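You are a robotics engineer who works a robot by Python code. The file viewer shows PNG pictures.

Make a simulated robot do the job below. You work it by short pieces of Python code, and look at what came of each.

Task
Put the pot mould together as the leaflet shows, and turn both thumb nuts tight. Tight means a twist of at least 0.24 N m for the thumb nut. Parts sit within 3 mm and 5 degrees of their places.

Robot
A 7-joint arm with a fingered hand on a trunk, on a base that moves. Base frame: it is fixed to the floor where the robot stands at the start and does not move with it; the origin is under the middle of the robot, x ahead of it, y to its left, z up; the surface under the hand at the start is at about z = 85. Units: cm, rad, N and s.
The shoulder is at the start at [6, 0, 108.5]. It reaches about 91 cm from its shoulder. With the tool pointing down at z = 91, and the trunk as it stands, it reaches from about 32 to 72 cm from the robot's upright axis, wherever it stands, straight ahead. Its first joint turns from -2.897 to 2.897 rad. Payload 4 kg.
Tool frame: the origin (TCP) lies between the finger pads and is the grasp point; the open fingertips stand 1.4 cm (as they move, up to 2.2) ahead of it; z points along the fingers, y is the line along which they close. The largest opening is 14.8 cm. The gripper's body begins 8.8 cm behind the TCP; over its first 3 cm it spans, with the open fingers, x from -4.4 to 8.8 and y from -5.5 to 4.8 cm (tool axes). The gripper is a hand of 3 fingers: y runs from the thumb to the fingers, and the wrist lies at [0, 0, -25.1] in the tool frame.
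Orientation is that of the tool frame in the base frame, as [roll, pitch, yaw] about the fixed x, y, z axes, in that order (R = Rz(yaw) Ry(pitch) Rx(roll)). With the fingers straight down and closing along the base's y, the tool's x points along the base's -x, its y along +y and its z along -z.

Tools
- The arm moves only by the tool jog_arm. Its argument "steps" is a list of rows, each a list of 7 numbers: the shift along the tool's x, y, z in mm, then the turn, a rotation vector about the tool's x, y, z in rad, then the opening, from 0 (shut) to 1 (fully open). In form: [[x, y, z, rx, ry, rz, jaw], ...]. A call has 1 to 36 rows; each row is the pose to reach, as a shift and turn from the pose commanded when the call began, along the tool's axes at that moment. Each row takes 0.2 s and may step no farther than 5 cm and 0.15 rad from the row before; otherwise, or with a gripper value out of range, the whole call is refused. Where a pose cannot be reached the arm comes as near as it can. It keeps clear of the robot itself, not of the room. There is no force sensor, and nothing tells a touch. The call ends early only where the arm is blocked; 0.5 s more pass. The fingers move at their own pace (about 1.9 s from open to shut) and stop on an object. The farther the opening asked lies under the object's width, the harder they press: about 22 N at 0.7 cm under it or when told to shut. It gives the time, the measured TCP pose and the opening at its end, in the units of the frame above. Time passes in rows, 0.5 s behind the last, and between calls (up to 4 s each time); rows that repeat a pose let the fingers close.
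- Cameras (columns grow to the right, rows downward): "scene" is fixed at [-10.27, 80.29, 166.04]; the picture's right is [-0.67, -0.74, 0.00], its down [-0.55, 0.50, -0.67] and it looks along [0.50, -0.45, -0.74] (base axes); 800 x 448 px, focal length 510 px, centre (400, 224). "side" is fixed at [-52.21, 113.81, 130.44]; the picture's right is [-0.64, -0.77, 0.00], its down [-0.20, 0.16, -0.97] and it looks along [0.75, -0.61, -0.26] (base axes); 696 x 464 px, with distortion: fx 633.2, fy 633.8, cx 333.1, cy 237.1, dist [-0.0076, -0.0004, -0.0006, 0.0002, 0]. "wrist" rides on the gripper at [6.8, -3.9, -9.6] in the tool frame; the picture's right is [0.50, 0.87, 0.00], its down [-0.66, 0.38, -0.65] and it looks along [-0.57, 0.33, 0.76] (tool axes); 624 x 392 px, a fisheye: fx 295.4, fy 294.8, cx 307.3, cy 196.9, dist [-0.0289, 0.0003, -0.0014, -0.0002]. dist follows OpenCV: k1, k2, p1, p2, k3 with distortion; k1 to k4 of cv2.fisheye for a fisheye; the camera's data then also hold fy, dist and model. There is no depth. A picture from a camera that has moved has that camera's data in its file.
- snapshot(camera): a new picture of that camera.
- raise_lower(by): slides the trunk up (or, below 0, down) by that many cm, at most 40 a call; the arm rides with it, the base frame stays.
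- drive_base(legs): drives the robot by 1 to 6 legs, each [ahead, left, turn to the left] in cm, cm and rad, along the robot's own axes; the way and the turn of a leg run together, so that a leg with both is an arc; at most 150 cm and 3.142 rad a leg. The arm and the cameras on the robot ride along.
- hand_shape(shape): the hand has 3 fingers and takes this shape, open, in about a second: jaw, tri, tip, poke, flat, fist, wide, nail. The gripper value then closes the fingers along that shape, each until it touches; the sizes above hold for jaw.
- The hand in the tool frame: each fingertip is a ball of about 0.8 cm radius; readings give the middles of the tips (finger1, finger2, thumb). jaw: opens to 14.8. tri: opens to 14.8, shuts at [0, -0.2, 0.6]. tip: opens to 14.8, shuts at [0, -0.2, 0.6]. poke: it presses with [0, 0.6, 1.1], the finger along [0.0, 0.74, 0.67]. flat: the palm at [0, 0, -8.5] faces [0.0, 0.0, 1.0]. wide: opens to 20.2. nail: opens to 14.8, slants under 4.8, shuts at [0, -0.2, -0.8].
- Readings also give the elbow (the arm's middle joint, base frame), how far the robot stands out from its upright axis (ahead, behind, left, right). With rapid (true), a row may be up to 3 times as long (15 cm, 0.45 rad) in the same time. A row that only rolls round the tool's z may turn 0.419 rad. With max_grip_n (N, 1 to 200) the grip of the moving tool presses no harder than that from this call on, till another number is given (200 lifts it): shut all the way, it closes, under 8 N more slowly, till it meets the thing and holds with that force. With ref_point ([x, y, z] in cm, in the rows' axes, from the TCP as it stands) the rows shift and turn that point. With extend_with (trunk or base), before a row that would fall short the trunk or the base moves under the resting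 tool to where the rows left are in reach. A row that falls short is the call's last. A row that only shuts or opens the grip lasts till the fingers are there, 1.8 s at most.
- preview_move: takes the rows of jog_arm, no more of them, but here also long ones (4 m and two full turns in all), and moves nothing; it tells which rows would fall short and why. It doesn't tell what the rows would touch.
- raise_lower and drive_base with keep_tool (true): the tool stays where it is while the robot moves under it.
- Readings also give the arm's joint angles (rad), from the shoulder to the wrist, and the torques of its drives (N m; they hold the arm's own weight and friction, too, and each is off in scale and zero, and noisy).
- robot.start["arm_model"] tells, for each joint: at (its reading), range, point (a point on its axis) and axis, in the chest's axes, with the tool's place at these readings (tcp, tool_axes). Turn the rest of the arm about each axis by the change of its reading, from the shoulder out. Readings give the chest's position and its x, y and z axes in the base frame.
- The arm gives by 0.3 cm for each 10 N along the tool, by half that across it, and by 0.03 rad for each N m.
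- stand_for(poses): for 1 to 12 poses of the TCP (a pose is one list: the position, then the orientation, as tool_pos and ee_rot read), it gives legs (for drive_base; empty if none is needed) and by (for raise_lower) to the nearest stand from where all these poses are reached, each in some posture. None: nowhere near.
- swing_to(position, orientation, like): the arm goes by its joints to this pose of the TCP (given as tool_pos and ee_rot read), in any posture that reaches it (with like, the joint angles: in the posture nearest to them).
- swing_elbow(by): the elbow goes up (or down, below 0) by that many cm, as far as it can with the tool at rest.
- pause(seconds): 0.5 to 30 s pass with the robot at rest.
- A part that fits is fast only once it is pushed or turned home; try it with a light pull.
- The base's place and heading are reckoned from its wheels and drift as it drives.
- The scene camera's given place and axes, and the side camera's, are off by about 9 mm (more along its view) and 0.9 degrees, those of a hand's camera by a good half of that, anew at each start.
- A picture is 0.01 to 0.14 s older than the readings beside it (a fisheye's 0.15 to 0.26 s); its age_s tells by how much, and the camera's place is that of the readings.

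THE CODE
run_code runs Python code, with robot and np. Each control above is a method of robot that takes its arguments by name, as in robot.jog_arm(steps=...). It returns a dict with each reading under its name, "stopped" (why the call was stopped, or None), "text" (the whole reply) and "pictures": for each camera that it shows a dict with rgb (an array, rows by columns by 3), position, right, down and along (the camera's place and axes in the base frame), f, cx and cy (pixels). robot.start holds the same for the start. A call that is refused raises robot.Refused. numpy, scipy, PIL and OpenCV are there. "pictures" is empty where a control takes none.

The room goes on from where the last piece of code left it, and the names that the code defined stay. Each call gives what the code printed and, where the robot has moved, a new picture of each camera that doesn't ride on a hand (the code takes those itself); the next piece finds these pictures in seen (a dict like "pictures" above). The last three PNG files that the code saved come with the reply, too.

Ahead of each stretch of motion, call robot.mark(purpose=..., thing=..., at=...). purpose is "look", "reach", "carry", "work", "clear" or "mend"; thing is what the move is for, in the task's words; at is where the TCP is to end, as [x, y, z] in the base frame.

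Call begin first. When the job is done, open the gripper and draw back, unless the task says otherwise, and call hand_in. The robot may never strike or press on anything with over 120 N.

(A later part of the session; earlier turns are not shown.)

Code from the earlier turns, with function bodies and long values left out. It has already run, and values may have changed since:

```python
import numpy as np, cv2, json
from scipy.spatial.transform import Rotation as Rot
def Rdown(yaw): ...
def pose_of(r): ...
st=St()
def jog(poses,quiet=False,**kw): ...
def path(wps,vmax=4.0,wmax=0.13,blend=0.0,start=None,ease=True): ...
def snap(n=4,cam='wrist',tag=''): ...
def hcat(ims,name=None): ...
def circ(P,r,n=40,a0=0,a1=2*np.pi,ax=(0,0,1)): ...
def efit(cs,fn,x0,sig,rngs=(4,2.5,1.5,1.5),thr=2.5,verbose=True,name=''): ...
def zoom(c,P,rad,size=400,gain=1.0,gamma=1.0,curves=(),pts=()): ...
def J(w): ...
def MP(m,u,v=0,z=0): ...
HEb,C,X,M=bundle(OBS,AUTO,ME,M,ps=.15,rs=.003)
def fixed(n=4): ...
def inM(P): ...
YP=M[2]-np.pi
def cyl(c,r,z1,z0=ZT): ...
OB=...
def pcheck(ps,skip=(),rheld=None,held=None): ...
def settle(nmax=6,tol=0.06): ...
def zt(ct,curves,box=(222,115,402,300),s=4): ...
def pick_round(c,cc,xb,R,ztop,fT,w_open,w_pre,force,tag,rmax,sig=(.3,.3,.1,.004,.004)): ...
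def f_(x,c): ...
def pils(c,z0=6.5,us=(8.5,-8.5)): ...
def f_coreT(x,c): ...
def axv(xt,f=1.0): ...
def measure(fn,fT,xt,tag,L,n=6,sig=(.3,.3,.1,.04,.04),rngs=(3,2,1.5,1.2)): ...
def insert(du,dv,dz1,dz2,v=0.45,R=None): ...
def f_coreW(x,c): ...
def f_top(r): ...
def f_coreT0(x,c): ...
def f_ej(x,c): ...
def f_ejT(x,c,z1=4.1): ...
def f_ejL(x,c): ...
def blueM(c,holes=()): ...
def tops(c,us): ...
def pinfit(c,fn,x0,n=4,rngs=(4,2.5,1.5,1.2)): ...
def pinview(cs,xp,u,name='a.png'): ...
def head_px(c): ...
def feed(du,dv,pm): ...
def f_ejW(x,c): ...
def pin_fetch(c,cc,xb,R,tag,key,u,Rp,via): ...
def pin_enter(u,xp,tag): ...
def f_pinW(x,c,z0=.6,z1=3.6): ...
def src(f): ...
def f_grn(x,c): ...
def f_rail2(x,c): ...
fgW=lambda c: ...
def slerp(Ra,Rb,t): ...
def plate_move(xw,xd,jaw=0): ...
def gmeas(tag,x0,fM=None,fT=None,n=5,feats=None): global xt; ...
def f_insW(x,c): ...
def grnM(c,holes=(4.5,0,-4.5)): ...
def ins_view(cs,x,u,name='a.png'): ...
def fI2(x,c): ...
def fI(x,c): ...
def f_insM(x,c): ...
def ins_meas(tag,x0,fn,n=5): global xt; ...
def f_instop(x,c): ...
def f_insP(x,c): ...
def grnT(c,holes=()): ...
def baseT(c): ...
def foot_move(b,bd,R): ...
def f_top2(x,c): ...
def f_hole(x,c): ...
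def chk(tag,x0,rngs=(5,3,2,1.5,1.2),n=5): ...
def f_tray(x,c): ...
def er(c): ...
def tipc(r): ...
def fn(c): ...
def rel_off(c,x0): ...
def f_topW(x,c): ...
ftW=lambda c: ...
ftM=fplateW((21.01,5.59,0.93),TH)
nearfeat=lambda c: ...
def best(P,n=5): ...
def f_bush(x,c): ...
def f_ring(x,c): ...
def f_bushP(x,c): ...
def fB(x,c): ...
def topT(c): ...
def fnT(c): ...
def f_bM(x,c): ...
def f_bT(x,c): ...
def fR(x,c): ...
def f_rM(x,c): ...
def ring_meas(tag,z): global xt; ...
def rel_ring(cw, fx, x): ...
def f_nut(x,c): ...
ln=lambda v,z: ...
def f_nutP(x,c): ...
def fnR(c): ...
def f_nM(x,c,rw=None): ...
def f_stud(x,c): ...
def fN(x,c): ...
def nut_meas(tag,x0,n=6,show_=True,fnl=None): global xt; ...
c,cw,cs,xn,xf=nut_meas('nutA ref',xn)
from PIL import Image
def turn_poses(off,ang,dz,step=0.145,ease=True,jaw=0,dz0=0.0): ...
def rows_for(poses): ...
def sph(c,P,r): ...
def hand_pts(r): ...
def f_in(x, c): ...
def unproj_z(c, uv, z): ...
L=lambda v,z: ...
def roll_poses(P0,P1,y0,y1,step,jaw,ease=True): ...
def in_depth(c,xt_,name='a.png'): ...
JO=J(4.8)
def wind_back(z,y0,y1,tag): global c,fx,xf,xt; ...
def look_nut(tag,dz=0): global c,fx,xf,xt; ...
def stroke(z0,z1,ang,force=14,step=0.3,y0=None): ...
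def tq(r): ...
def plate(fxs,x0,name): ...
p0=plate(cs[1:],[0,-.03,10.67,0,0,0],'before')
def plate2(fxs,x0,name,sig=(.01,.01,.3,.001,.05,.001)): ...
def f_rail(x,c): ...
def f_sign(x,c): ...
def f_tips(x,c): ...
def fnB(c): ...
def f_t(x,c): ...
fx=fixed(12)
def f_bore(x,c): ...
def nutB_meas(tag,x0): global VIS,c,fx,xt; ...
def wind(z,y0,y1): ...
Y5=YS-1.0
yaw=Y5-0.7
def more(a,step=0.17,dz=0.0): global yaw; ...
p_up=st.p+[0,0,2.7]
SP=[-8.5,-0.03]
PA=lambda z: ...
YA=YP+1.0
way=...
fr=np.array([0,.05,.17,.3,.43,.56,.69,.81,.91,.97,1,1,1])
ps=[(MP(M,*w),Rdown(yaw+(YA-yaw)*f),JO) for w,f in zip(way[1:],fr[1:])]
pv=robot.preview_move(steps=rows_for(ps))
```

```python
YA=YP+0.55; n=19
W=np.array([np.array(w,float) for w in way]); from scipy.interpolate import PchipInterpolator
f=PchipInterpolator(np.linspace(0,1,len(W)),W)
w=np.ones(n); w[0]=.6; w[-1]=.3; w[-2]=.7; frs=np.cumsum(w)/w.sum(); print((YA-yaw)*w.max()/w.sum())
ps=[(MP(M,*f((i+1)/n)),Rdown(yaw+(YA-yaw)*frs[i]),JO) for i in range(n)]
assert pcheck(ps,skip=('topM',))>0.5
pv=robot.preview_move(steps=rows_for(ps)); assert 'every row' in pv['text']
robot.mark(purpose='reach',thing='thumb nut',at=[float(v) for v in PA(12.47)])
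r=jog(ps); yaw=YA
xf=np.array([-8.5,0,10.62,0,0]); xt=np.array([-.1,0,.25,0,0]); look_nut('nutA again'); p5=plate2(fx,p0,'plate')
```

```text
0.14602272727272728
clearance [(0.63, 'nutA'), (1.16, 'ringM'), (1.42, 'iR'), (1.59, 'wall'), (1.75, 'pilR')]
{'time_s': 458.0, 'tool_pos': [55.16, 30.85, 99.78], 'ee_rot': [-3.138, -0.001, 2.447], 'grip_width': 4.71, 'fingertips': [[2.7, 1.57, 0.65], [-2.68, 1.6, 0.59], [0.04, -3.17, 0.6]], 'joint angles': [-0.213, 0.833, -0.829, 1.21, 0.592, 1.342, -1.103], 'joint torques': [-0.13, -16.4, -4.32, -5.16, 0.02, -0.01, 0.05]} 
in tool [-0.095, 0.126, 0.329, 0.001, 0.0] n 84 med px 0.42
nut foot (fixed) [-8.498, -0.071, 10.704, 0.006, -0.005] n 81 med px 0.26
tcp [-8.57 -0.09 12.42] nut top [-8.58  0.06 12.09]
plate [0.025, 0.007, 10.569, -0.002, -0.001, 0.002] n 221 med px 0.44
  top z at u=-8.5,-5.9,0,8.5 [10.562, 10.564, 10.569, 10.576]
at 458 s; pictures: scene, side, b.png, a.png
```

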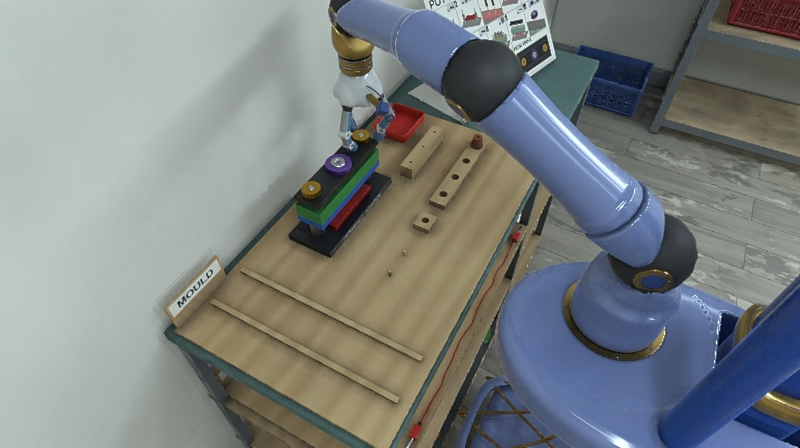

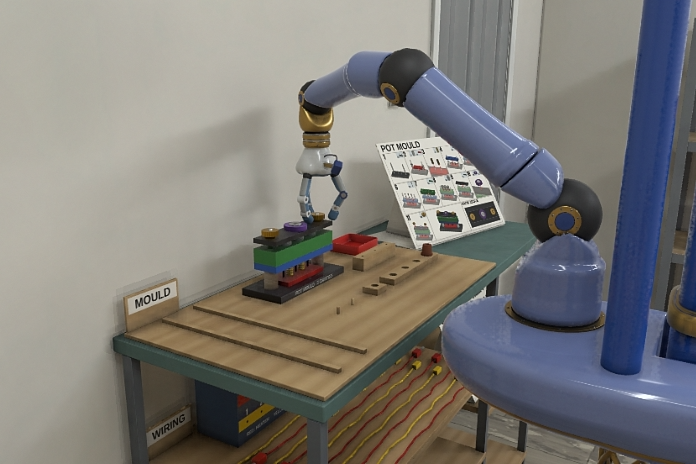

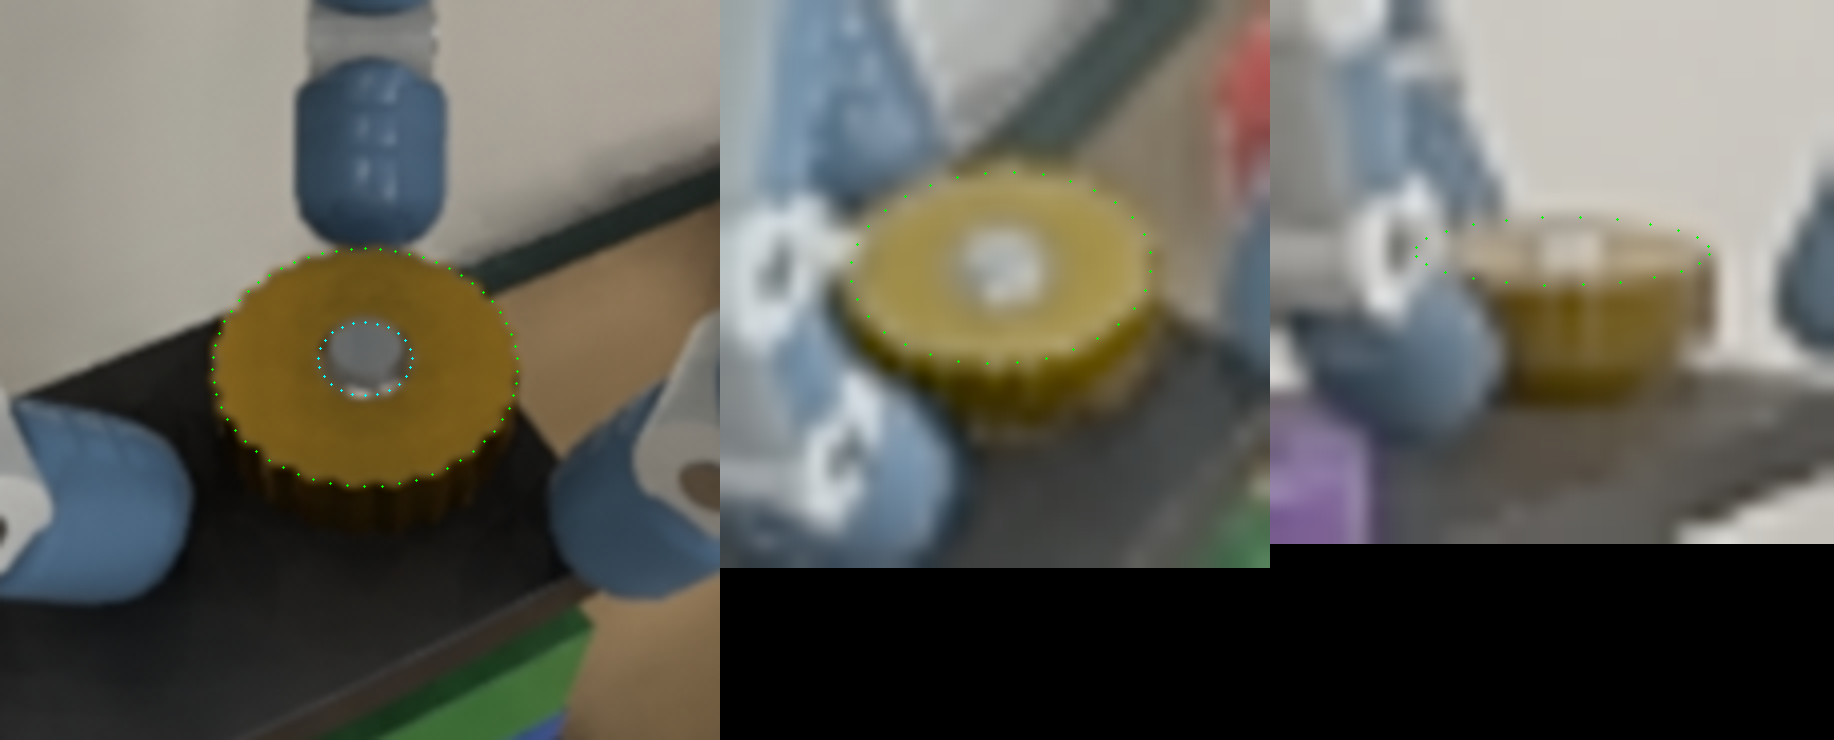

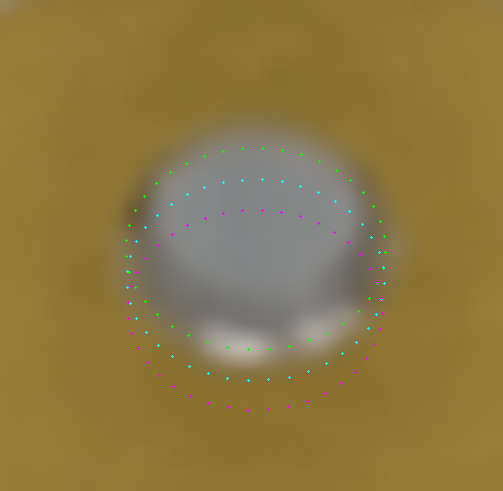

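```python
robot.mark(purpose='work',thing='thumb nut',at=[float(v) for v in PA(12.34)])
OB.pop('nutA'); Y5=YA
ps=[(PA(12.38),st.R,J(3.9)),(PA(12.35),st.R,0.0),(PA(12.35),st.R,0.0)]+roll_poses(PA(12.35),PA(12.34),YA,YA-.4,.2,0.0)
r=jog(ps,max_grip_n=22); yaw=YA-.4
hi=0
while Y5-yaw<3.4:
    hi+=tq(r)>=0.37
    if tq(r)>=0.48 or hi>=3 or np.linalg.norm(np.array(r['fingertips'])[:,:2],axis=1).min()<1.9: break
    r=more(0.4,0.2) if tq(r)<.25 else more(0.24,0.12)
look_nut('nutA tight'); p5=plate2(fx,p0,'plate')
```

```text
{'time_s': 460.3, 'tool_pos': [55.15, 30.9, 99.55], 'ee_rot': [-3.135, 0.0, 2.05], 'grip_width': 3.73, 'fingertips': [[1.96, 1.02, 0.29], [-1.8, 1.21, 0.27], [0.02, -2.05, 0.37]], 'joint angles': [-0.248, 0.866, -0.911, 1.215, 0.66, 1.361, -0.742], 'joint torques': [-0.87, -15.99, -4.16, -4.3, 0.18, 0.7, 0.22]} 
turned 0.80 j7 torque 0.18 j2 -16.12 tips [[1.96, 1.02, 0.29], [-1.78, 1.28, 0.46], [0.01, -2.11, 0.43]] yaw err -0.006
turned 1.20 j7 torque 0.24 j2 -17.32 tips [[1.96, 1.02, 0.29], [-1.79, 1.24, 0.37], [0.01, -2.11, 0.43]] yaw err -0.010
turned 1.60 j7 torque 0.26 j2 -17.08 tips [[1.91, 1.16, 0.2], [-1.85, 1.18, 0.41], [0.01, -2.11, 0.43]] yaw err -0.003
turned 1.84 j7 torque 0.35 j2 -18.06 tips [[1.87, 0.95, 0.43], [-1.82, 1.18, 0.3], [0.01, -2.11, 0.43]] yaw err -0.013
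turned 2.08 j7 torque 0.41 j2 -16.96 tips [[1.87, 0.95, 0.43], [-1.79, 1.1, 0.3], [0.01, -2.11, 0.43]] yaw err -0.015
turned 2.32 j7 torque 0.5 j2 -16.88 tips [[1.87, 0.95, 0.43], [-1.82, 1.05, 0.43], [0.01, -2.11, 0.43]] yaw err -0.012
in tool [-0.176, 0.056, 0.323, -0.004, -0.0] n 71 med px 0.42
nut foot (fixed) [-8.499, -0.045, 10.615, 0.01, -0.001] n 84 med px 0.21
tcp [-8.43 -0.11 12.36] nut top [-8.46 -0.3  12.04]
plate [0.028, 0.008, 10.481, -0.002, -0.011, 0.002] n 204 med px 0.38
  top z at u=-8.5,-5.9,0,8.5 [10.384, 10.413, 10.481, 10.578]
at 466 s; pictures: scene, side, b.png, a.png
```

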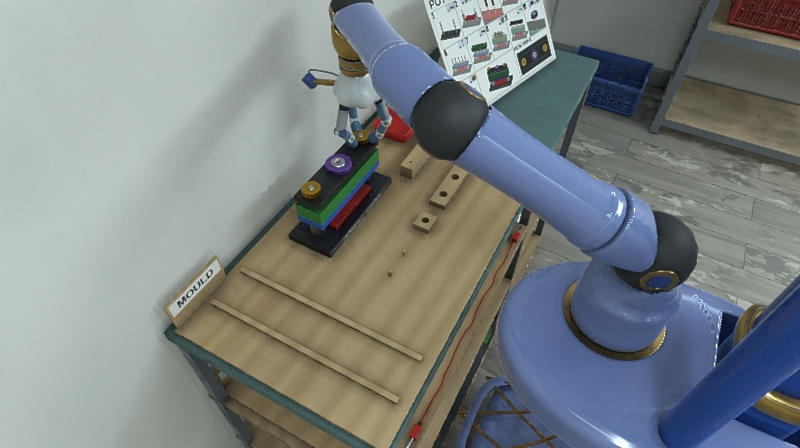

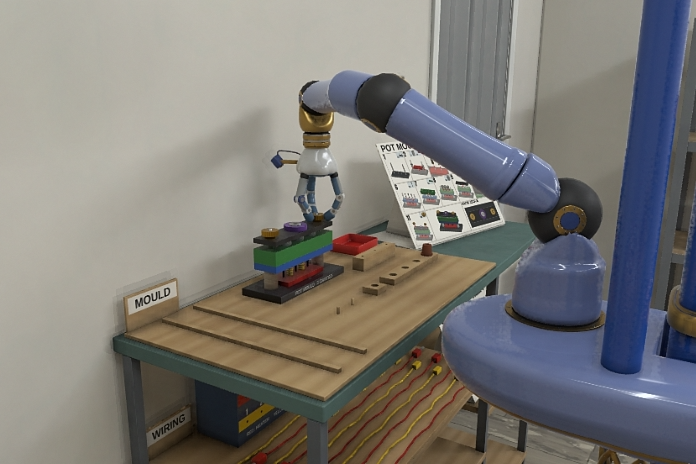

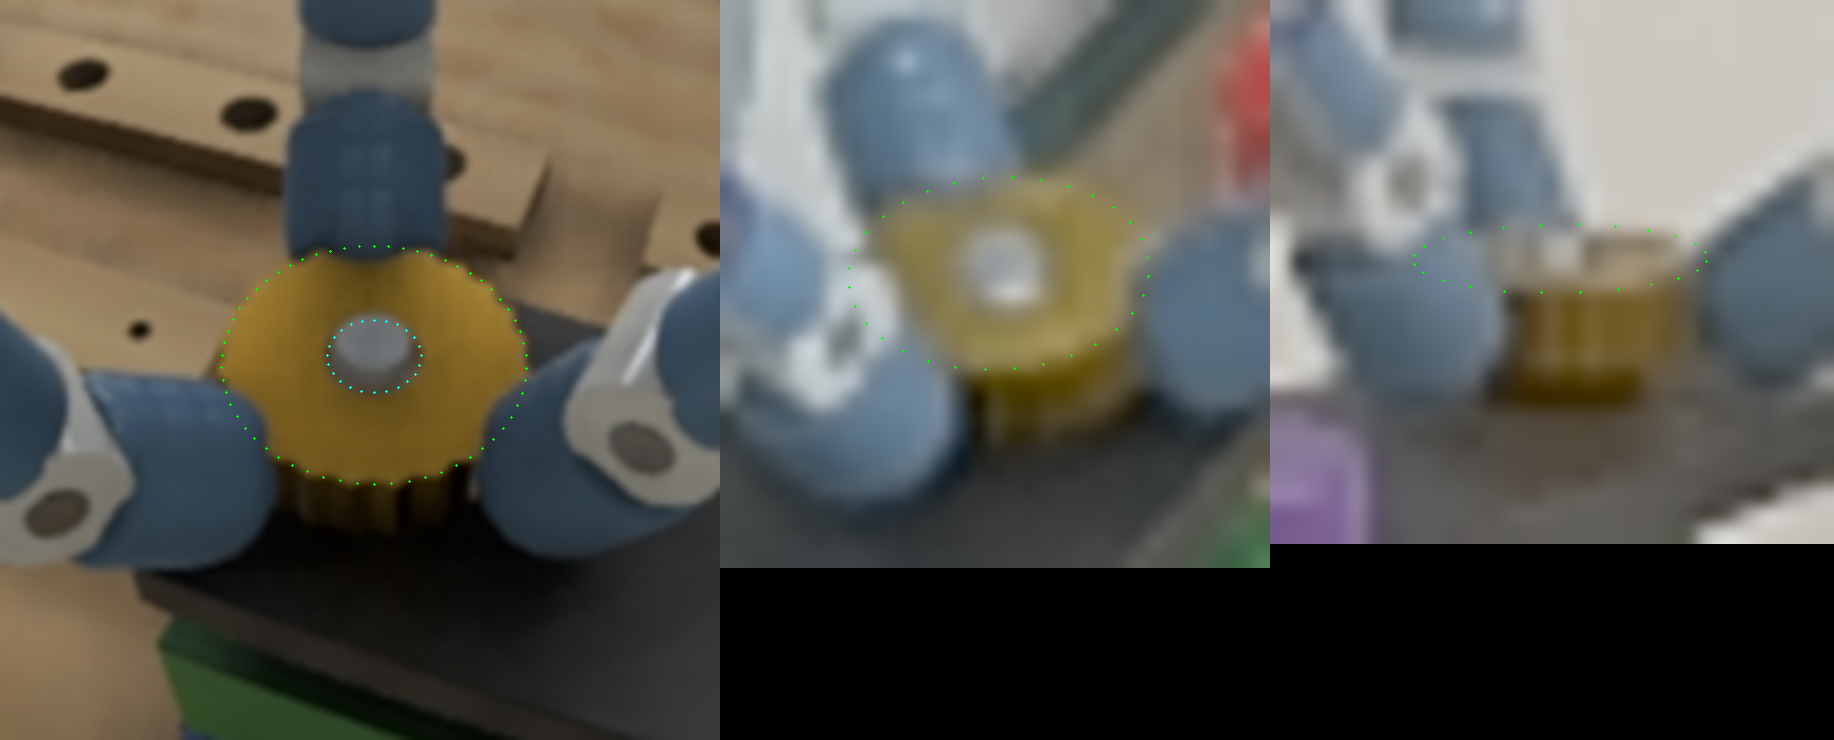

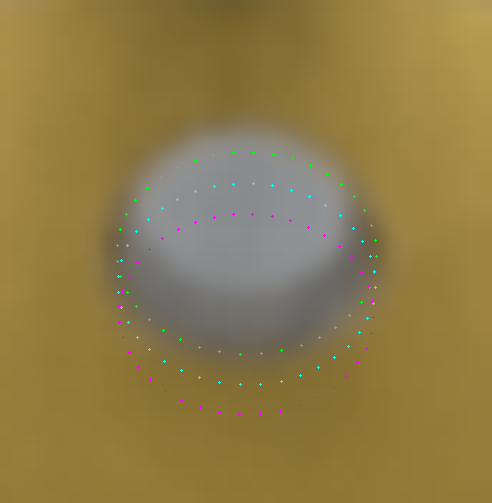

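```python
p_up=st.p+[0,0,2.7]
robot.mark(purpose='clear',thing='thumb nut',at=[float(v) for v in p_up])
jog([(st.p,st.R,JO),(st.p+[0,0,1.0],st.R,JO),(p_up,st.R,JO)],quiet=True)
OB['nutA']=cyl(MP(M,-8.5,0,0)[:2],1.72,M[3]+12.3,M[3]+10.6)
SP=[8.5,0.0]; PA=lambda z: MP(M,8.5,0.02,z); YB=YP-0.25; n=13
W=np.array([inM(p_up)]+[[-w[0],w[1],w[2]] for w in way[1:]],float); W[-1,2]=12.46; W[-5:,1]+=.02
f=PchipInterpolator(np.linspace(0,1,len(W)),W)
w=np.ones(n); w[0]=.7; w[-1]=0; w[-2]=.3; w[-3]=.8; frs=np.cumsum(w)/w.sum(); print((YB-yaw)*w.max()/w.sum())
ps=[(MP(M,*f((i+1)/n)),Rdown(yaw+(YB-yaw)*frs[i]),JO) for i in range(n)]
assert pcheck(ps,skip=('topM',))>0.5
pv=robot.preview_move(steps=rows_for(ps)); assert 'every row' in pv['text']
robot.mark(purpose='reach',thing='thumb nut',at=[float(v) for v in PA(12.46)])
r=jog(ps); yaw=YB
xf=np.array([8.5,0,10.6,0,0]); xt=np.array([-.1,0,.35,0,0]); look_nut('nutB again'); p6=plate2(fx,p0,'plate')
```

```text
0.14074074074074078
clearance [(0.61, 'nutB'), (1.41, 'iL'), (1.51, 'ringM'), (1.73, 'pilL'), (1.78, 'nutA')]
{'time_s': 471.9, 'tool_pos': [49.64, 47.1, 99.78], 'ee_rot': [3.141, 0.001, 1.65], 'grip_width': 4.75, 'fingertips': [[2.65, 1.61, 0.52], [-2.83, 1.62, 0.58], [0.0, -3.14, 0.61]], 'joint angles': [-0.616, 0.871, -1.004, 1.271, 0.717, 1.37, -0.082], 'joint torques': [-0.59, -16.07, -5.17, -4.66, 0.06, 0.02, 0.06]} 
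in tool [-0.112, 0.096, 0.338, 0.003, 0.002] n 81 med px 0.42
nut foot (fixed) [8.495, -0.043, 10.631, 0.005, 0.002] n 86 med px 0.30
tcp [ 8.6  -0.09 12.42] nut top [ 8.46 -0.03 12.08]
plate [0.025, 0.01, 10.575, -0.003, -0.002, 0.001] n 206 med px 0.35
  top z at u=-8.5,-5.9,0,8.5 [10.556, 10.562, 10.575, 10.594]
at 472 s; pictures: scene, side, b.png, a.png
```

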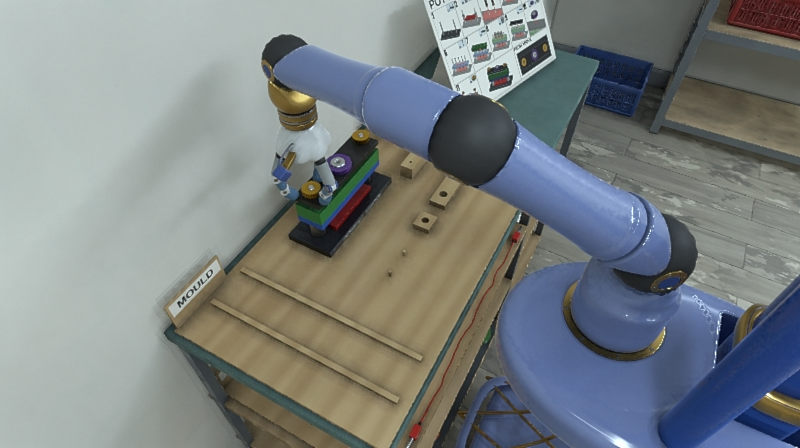

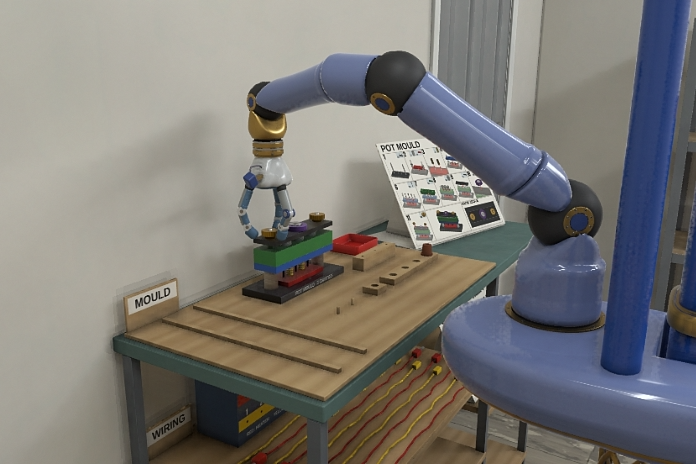

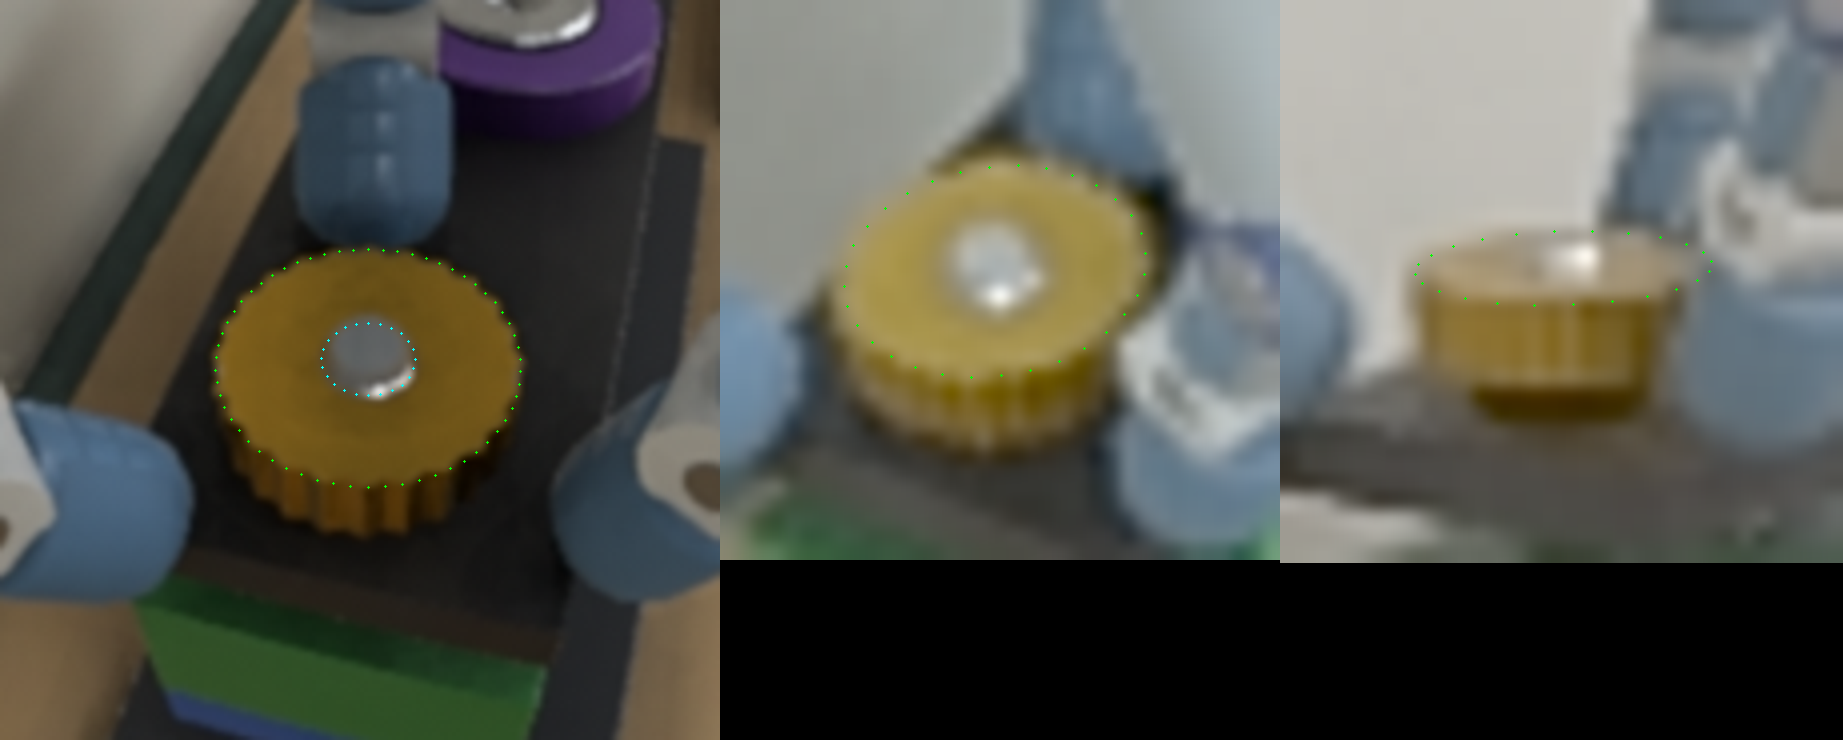

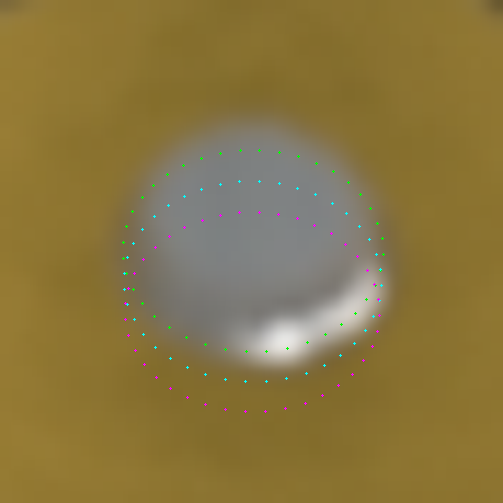

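```python
robot.mark(purpose='work',thing='thumb nut',at=[float(v) for v in PA(12.33)])
OB.pop('nutB'); Y5=YB
ps=[(PA(12.37),st.R,J(3.9)),(PA(12.33),st.R,0.0),(PA(12.33),st.R,0.0)]+roll_poses(PA(12.33),PA(12.33),YB,YB-.28,.14,0.0,ease=False)
r=jog(ps,max_grip_n=22); yaw=YB-.28
print('yaw err %.3f'%Rot.from_matrix(st.R.T@pose_of(r)[1]).as_rotvec()[2])
hi=0
while Y5-yaw<1.3:
    hi+=tq(r)>=0.39
    if tq(r)>=0.46 or hi>=2 or np.linalg.norm(np.array(r['fingertips'])[:,:2],axis=1).min()<1.9: break
    r=more(0.2,0.1)
look_nut('nutB tight')
```

```text
{'time_s': 474.0, 'tool_pos': [49.55, 46.92, 99.55], 'ee_rot': [-3.138, 0.002, 1.377], 'grip_width': 3.21, 'fingertips': [[2.19, 0.76, 0.53], [-1.55, 1.36, 0.44], [0.04, -2.09, 0.43]], 'joint angles': [-0.639, 0.908, -1.07, 1.274, 0.777, 1.393, 0.161], 'joint torques': [-1.19, -16.66, -4.91, -5.74, 0.69, 0.13, 0.32]} 
yaw err -0.009
turned 0.48 j7 torque 0.42 j2 -16.79 tips [[1.89, 0.46, 0.39], [-1.73, 1.66, 0.52], [0.0, -2.11, 0.47]] yaw err -0.012
turned 0.68 j7 torque 0.38 j2 -15.33 tips [[1.39, 1.76, 0.46], [-1.31, -1.4, -0.65], [-0.01, -1.65, 0.26]] yaw err -0.017
in tool [-0.24, 0.084, 0.143, 0.005, 0.002] n 79 med px 0.47
nut foot (fixed) [8.264, 0.328, 10.348, 0.012, -0.006] n 70 med px 0.52
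tcp [ 9.2   0.02 12.07] nut top [ 8.99 -0.12 11.93]
at 476 s; pictures: scene, side, b.png, a.png
```

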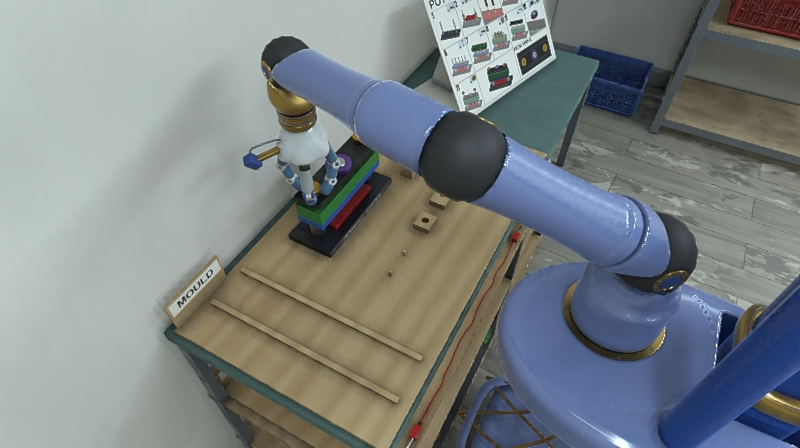

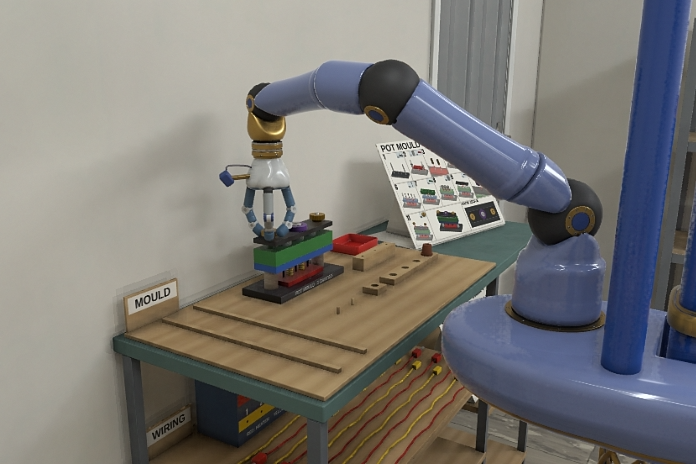

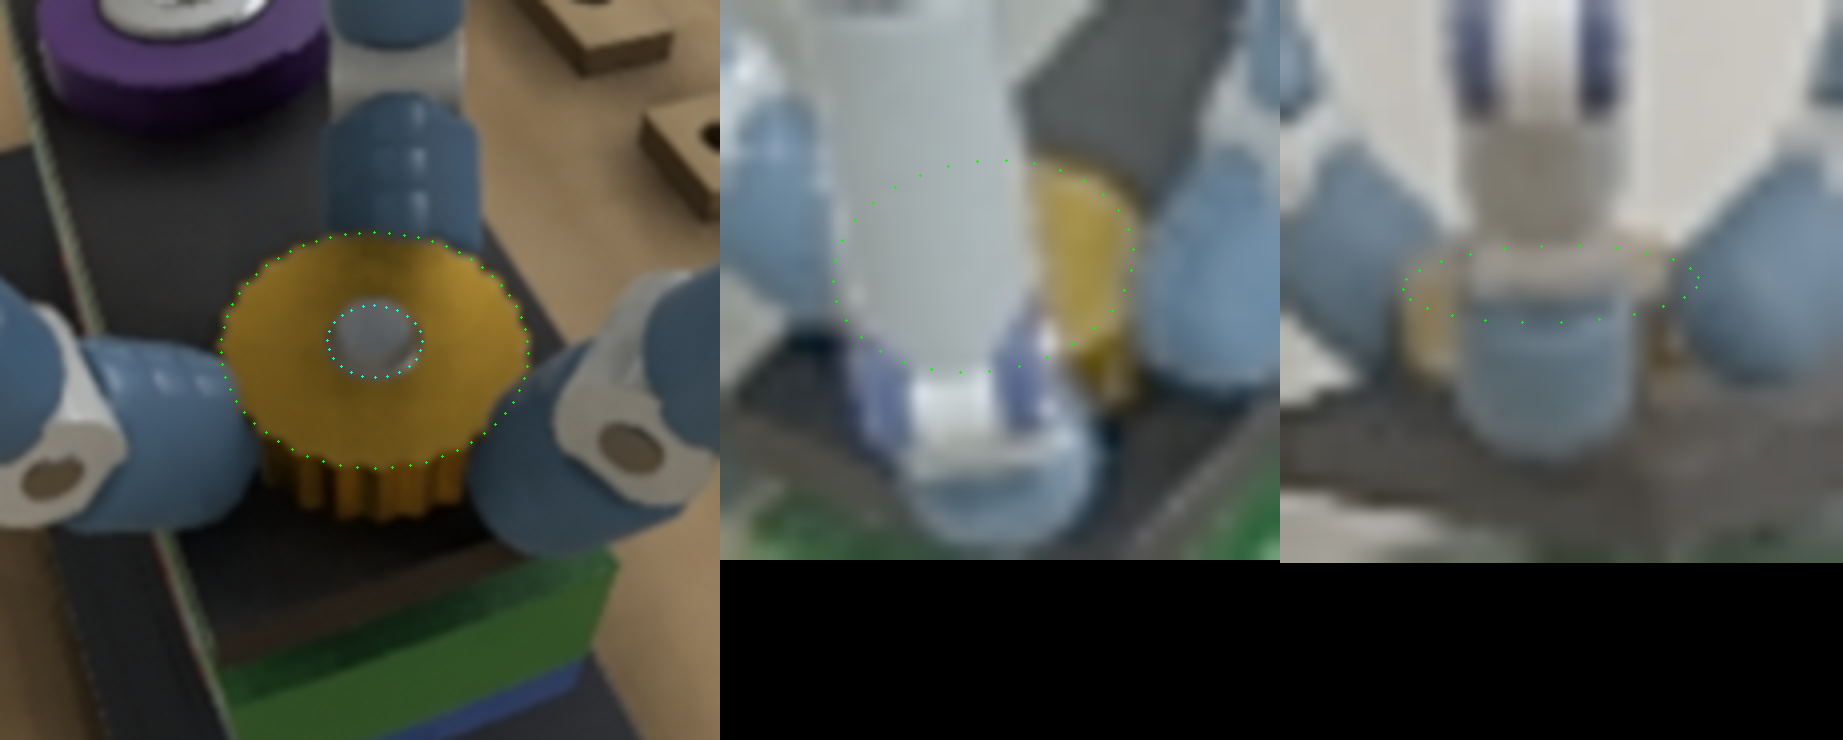

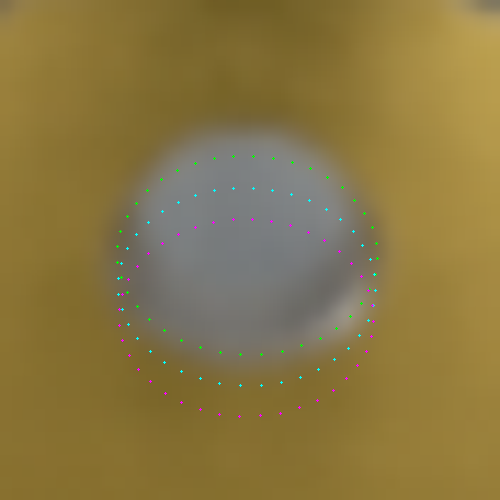

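```python
OB['nutB']=cyl(MP(M,8.5,0,0)[:2],1.72,M[3]+12.3,M[3]+10.6)
JF=J(6.0); Pend=MP(M,-3,-15,25)
robot.mark(purpose='clear',thing='thumb nut',at=[float(v) for v in Pend])
r=jog([(st.p,st.R,J(5.2))])
print(inM(pose_of(r)[0]))
assert np.linalg.norm(np.array(r['fingertips'])[:,:2],axis=1).min()>2.9
wps=[(st.p+[0,0,3.2],st.R,J(5.4)),(MP(M,7,-2.5,19),Rdown(yaw+.2),JF),(Pend,Rdown(yaw+.9),JF)]
ps=path(wps,vmax=2.6); assert pcheck(ps,skip=('topM',))>0.5
pv=robot.preview_move(steps=rows_for(ps)); assert 'every row' in pv['text']
r=jog(ps)
fx=fixed(16); c=snap(6,tag='final')
hcat([zoom(q,MP(M,0,0,6),14,950,gamma=.75) for q in fx],'a.png')
Image.fromarray(np.clip(c['rgb'][::-1,::-1],0,255).astype(np.uint8)).resize((1560,980),Image.BICUBIC).save('b.png')
```

```text
{'time_s': 477.7, 'tool_pos': [49.62, 47.0, 99.57], 'ee_rot': [-3.141, 0.002, 0.971], 'grip_width': 5.25, 'fingertips': [[2.89, 1.7, 0.61], [-3.05, 1.82, 0.58], [0.0, -3.35, 0.57]], 'joint angles': [-0.654, 0.934, -1.122, 1.272, 0.822, 1.414, 0.545], 'joint torques': [-0.27, -15.43, -5.25, -4.35, 0.14, 0.06, 0.01]} 
[ 8.51 -0.14 12.21]
clearance [(0.83, 'nutB'), (1.69, 'iL'), (1.84, 'ringM'), (1.95, 'pilL'), (2.57, 'bushM')]
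{'time_s': 480.2, 'tool_pos': [39.23, 31.14, 112.34], 'ee_rot': [3.138, 0.001, 1.871], 'grip_width': 5.95, 'fingertips': [[3.25, 1.91, 0.63], [-3.26, 1.86, 0.64], [-0.01, -3.74, 0.57]], 'joint angles': [-0.857, 0.316, -1.276, 1.677, 0.307, 1.374, -0.414], 'joint torques': [0.26, -6.15, -2.31, -6.32, 0.12, 0.14, 0.09]}
at 480 s; pictures: scene, side, a.png, b.png
```

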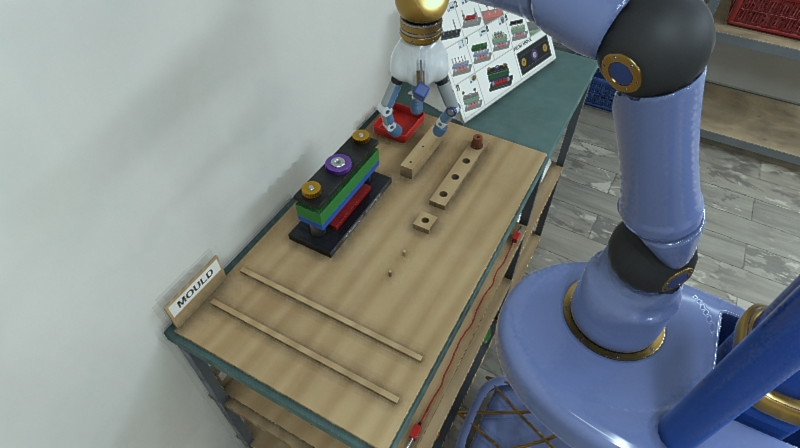

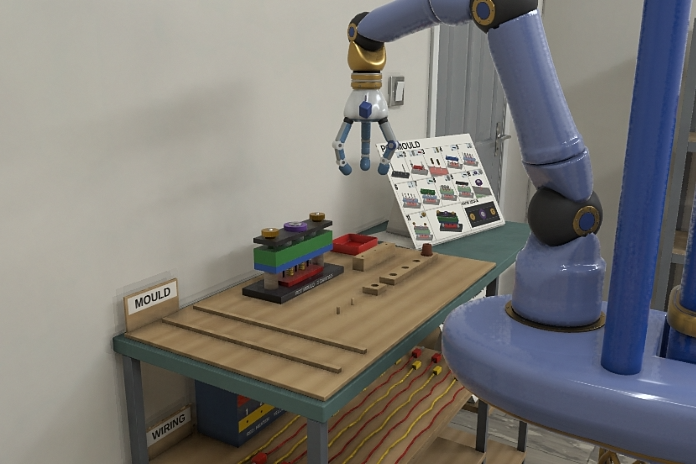

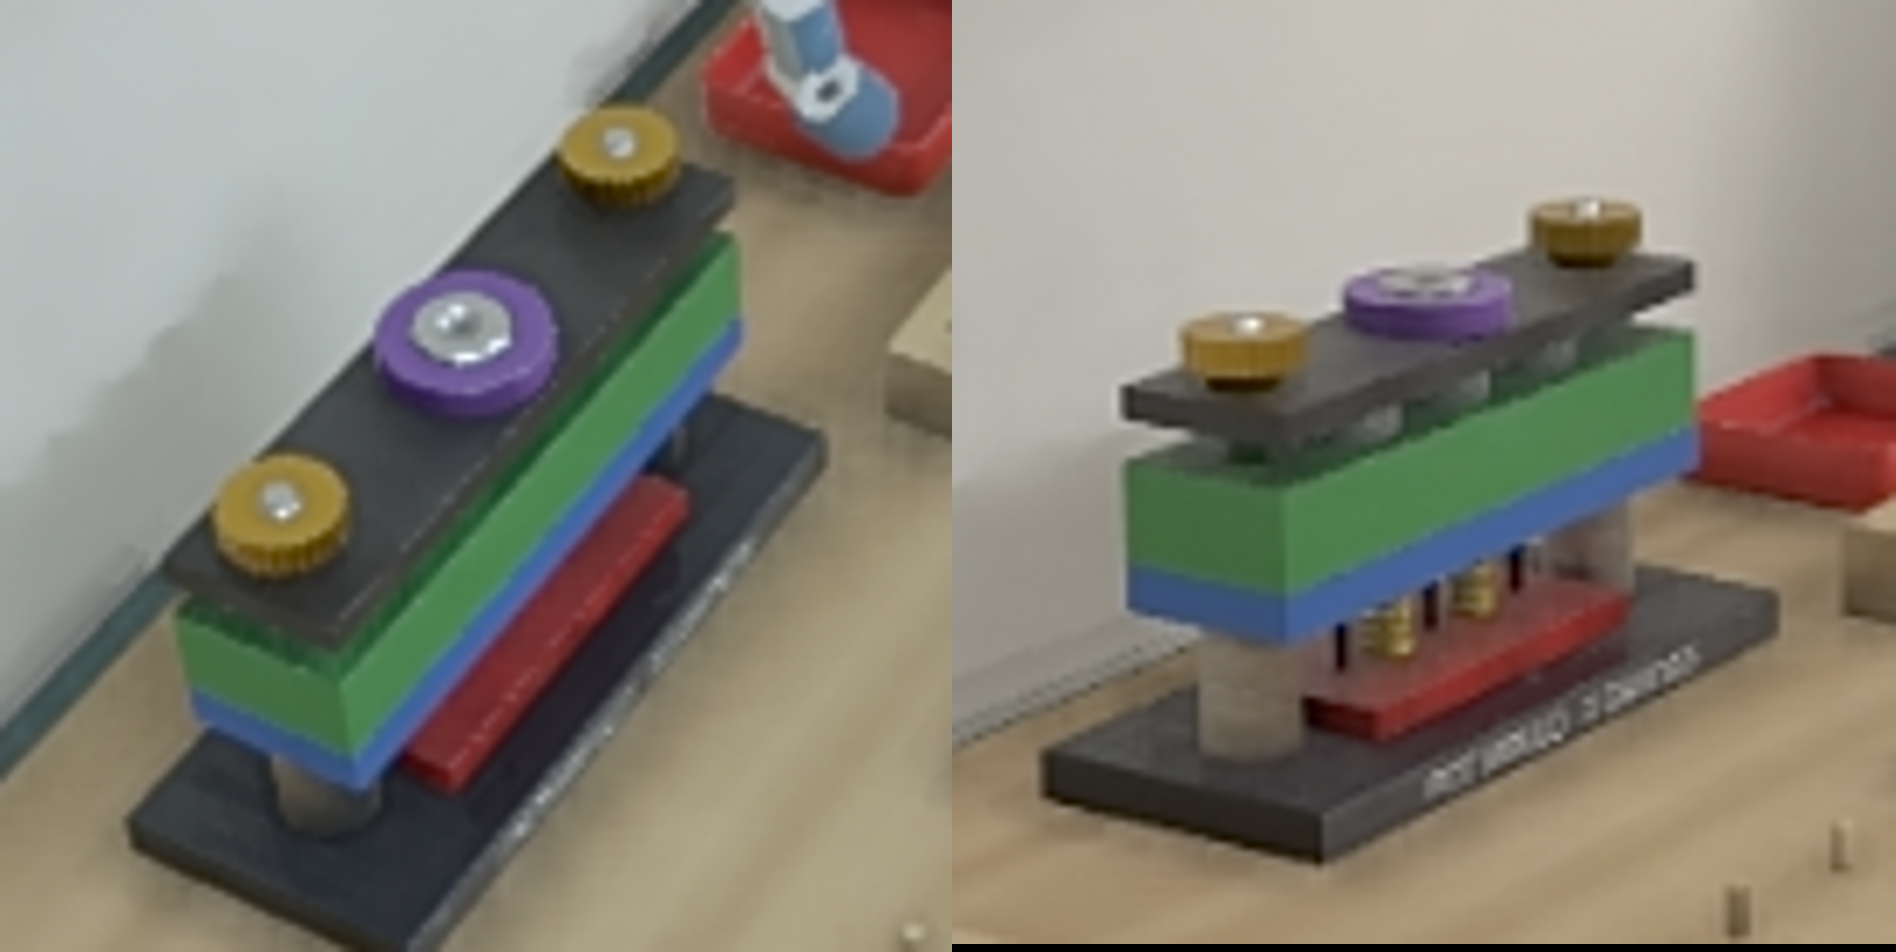

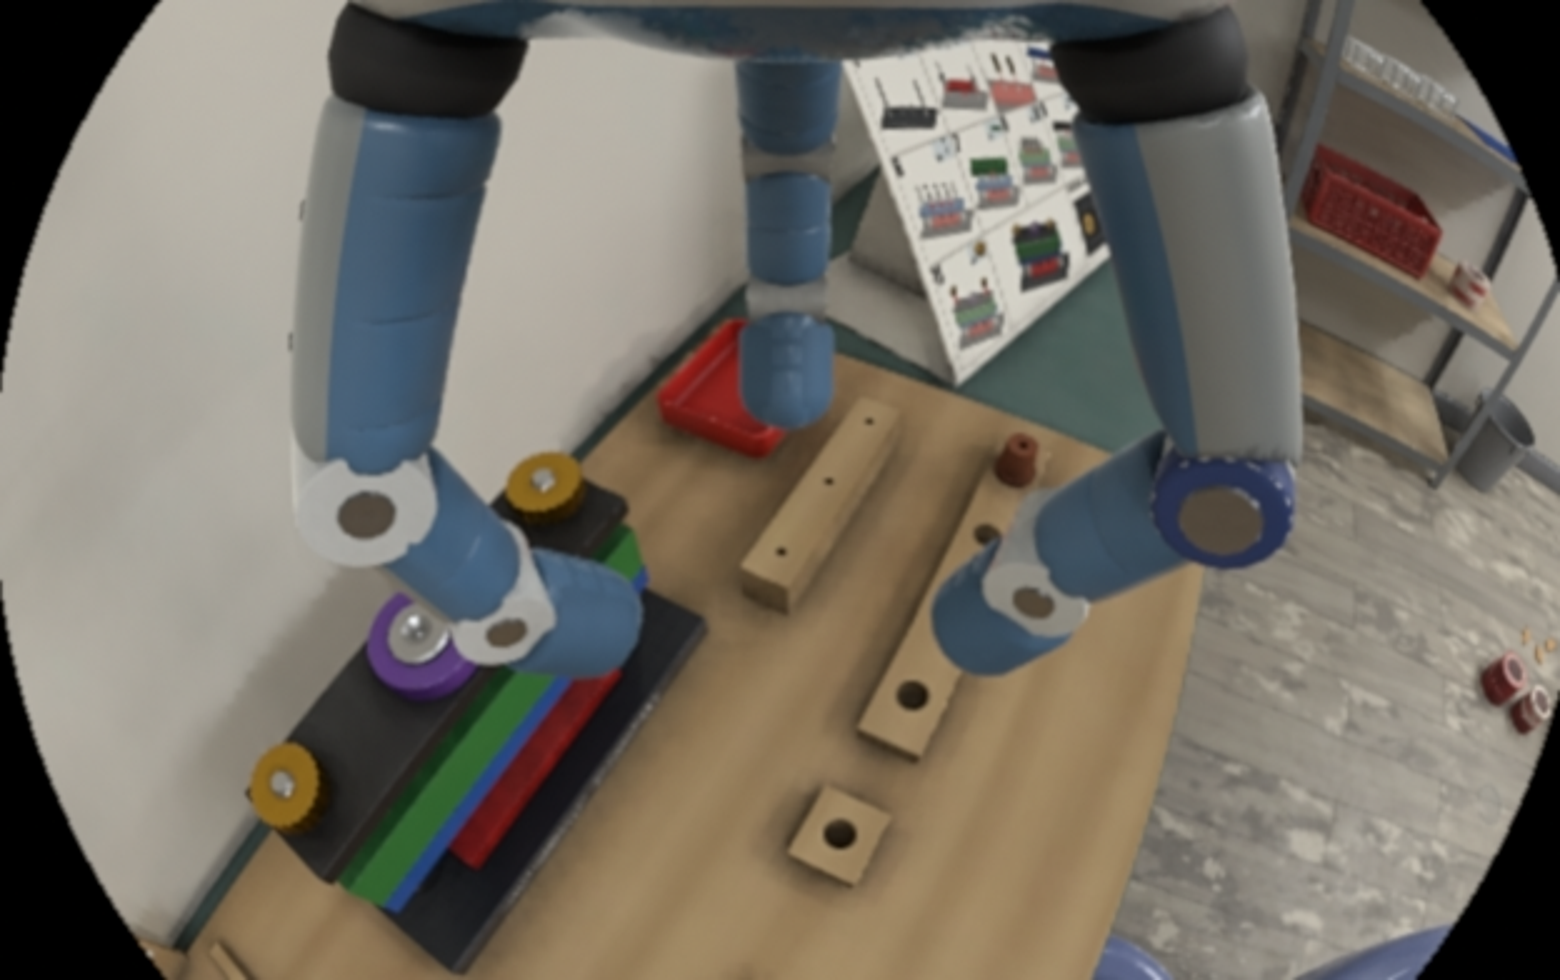

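```python
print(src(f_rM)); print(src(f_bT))
pF=efit(fx,lambda x,c: ftM(x,c)[:-3],[0,-.03,10.62,0,0,0],[.2,.2,.3,.01,.02,.01],rngs=(2,1.5,1.2),name='top plate')
nA=efit(fx,f_nM,[-8.5,0,10.6,0,0],[.3,.3,.3,.02,.02],rngs=(2,1.5,1.2),name='nut right')
nB=efit(fx,f_nM,[8.5,0,10.6,0,0],[.3,.3,.3,.02,.02],rngs=(2,1.5,1.2),name='nut left')
def f_rb(x,c): return [circ(MP(M,x[0],x[1],x[2]),x[3],40),circ(MP(M,x[4],x[5],x[6]),x[7],24)]
xrb=efit(fx,f_rb,[-.07,-.06,11.7,2.45,0,0,11.85,1.3],[.3,.3,.2,.1,.3,.3,.2,.1],rngs=(2,1.5,1.2),name='ring, bush')
xrb0=efit(cs[1:],f_rb,[-.07,-.06,11.7,2.45,0,0,11.85,1.3],[.3,.3,.2,.1,.3,.3,.2,.1],rngs=(2,1.5,1.2),name='ring, bush before')
hcat([zoom(q,MP(M,0,0,10),11,950,gamma=.75,curves=ftM(pF,q)[:-3]+f_rb(xrb,q)+f_nM(nA,q)[:1]+f_nM(nB,q)[:1]) for q in fx],'a.png')
s0=robot.start['pictures']
im=lambda a,box,k: Image.fromarray(np.clip(a,0,255).astype(np.uint8)).crop(box).resize(((box[2]-box[0])*k,(box[3]-box[1])*k),Image.BICUBIC)
hcat([im(s0['side']['rgb'],(100,120,540,420),2),im(fx[1]['rgb'],(100,120,540,420),2)],'b.png')
hcat([im(fx[1]['rgb'],(395,190,515,255),8),im(fx[0]['rgb'],(440,30,565,125),7)],'c.png')
```

```text
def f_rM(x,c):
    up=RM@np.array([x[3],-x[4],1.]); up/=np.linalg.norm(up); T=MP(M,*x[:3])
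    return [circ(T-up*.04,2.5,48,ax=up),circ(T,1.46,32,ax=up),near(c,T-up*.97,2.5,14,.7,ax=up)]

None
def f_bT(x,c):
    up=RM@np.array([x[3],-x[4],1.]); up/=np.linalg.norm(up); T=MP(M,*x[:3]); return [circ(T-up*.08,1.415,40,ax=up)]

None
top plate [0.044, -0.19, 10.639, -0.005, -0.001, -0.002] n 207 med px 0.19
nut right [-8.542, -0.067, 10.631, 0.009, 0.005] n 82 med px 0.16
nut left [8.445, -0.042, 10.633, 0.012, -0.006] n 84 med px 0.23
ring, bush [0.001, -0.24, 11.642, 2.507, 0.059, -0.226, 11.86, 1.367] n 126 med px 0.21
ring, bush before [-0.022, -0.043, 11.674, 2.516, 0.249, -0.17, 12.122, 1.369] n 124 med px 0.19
at 480 s; pictures: a.png, b.png, c.png
```

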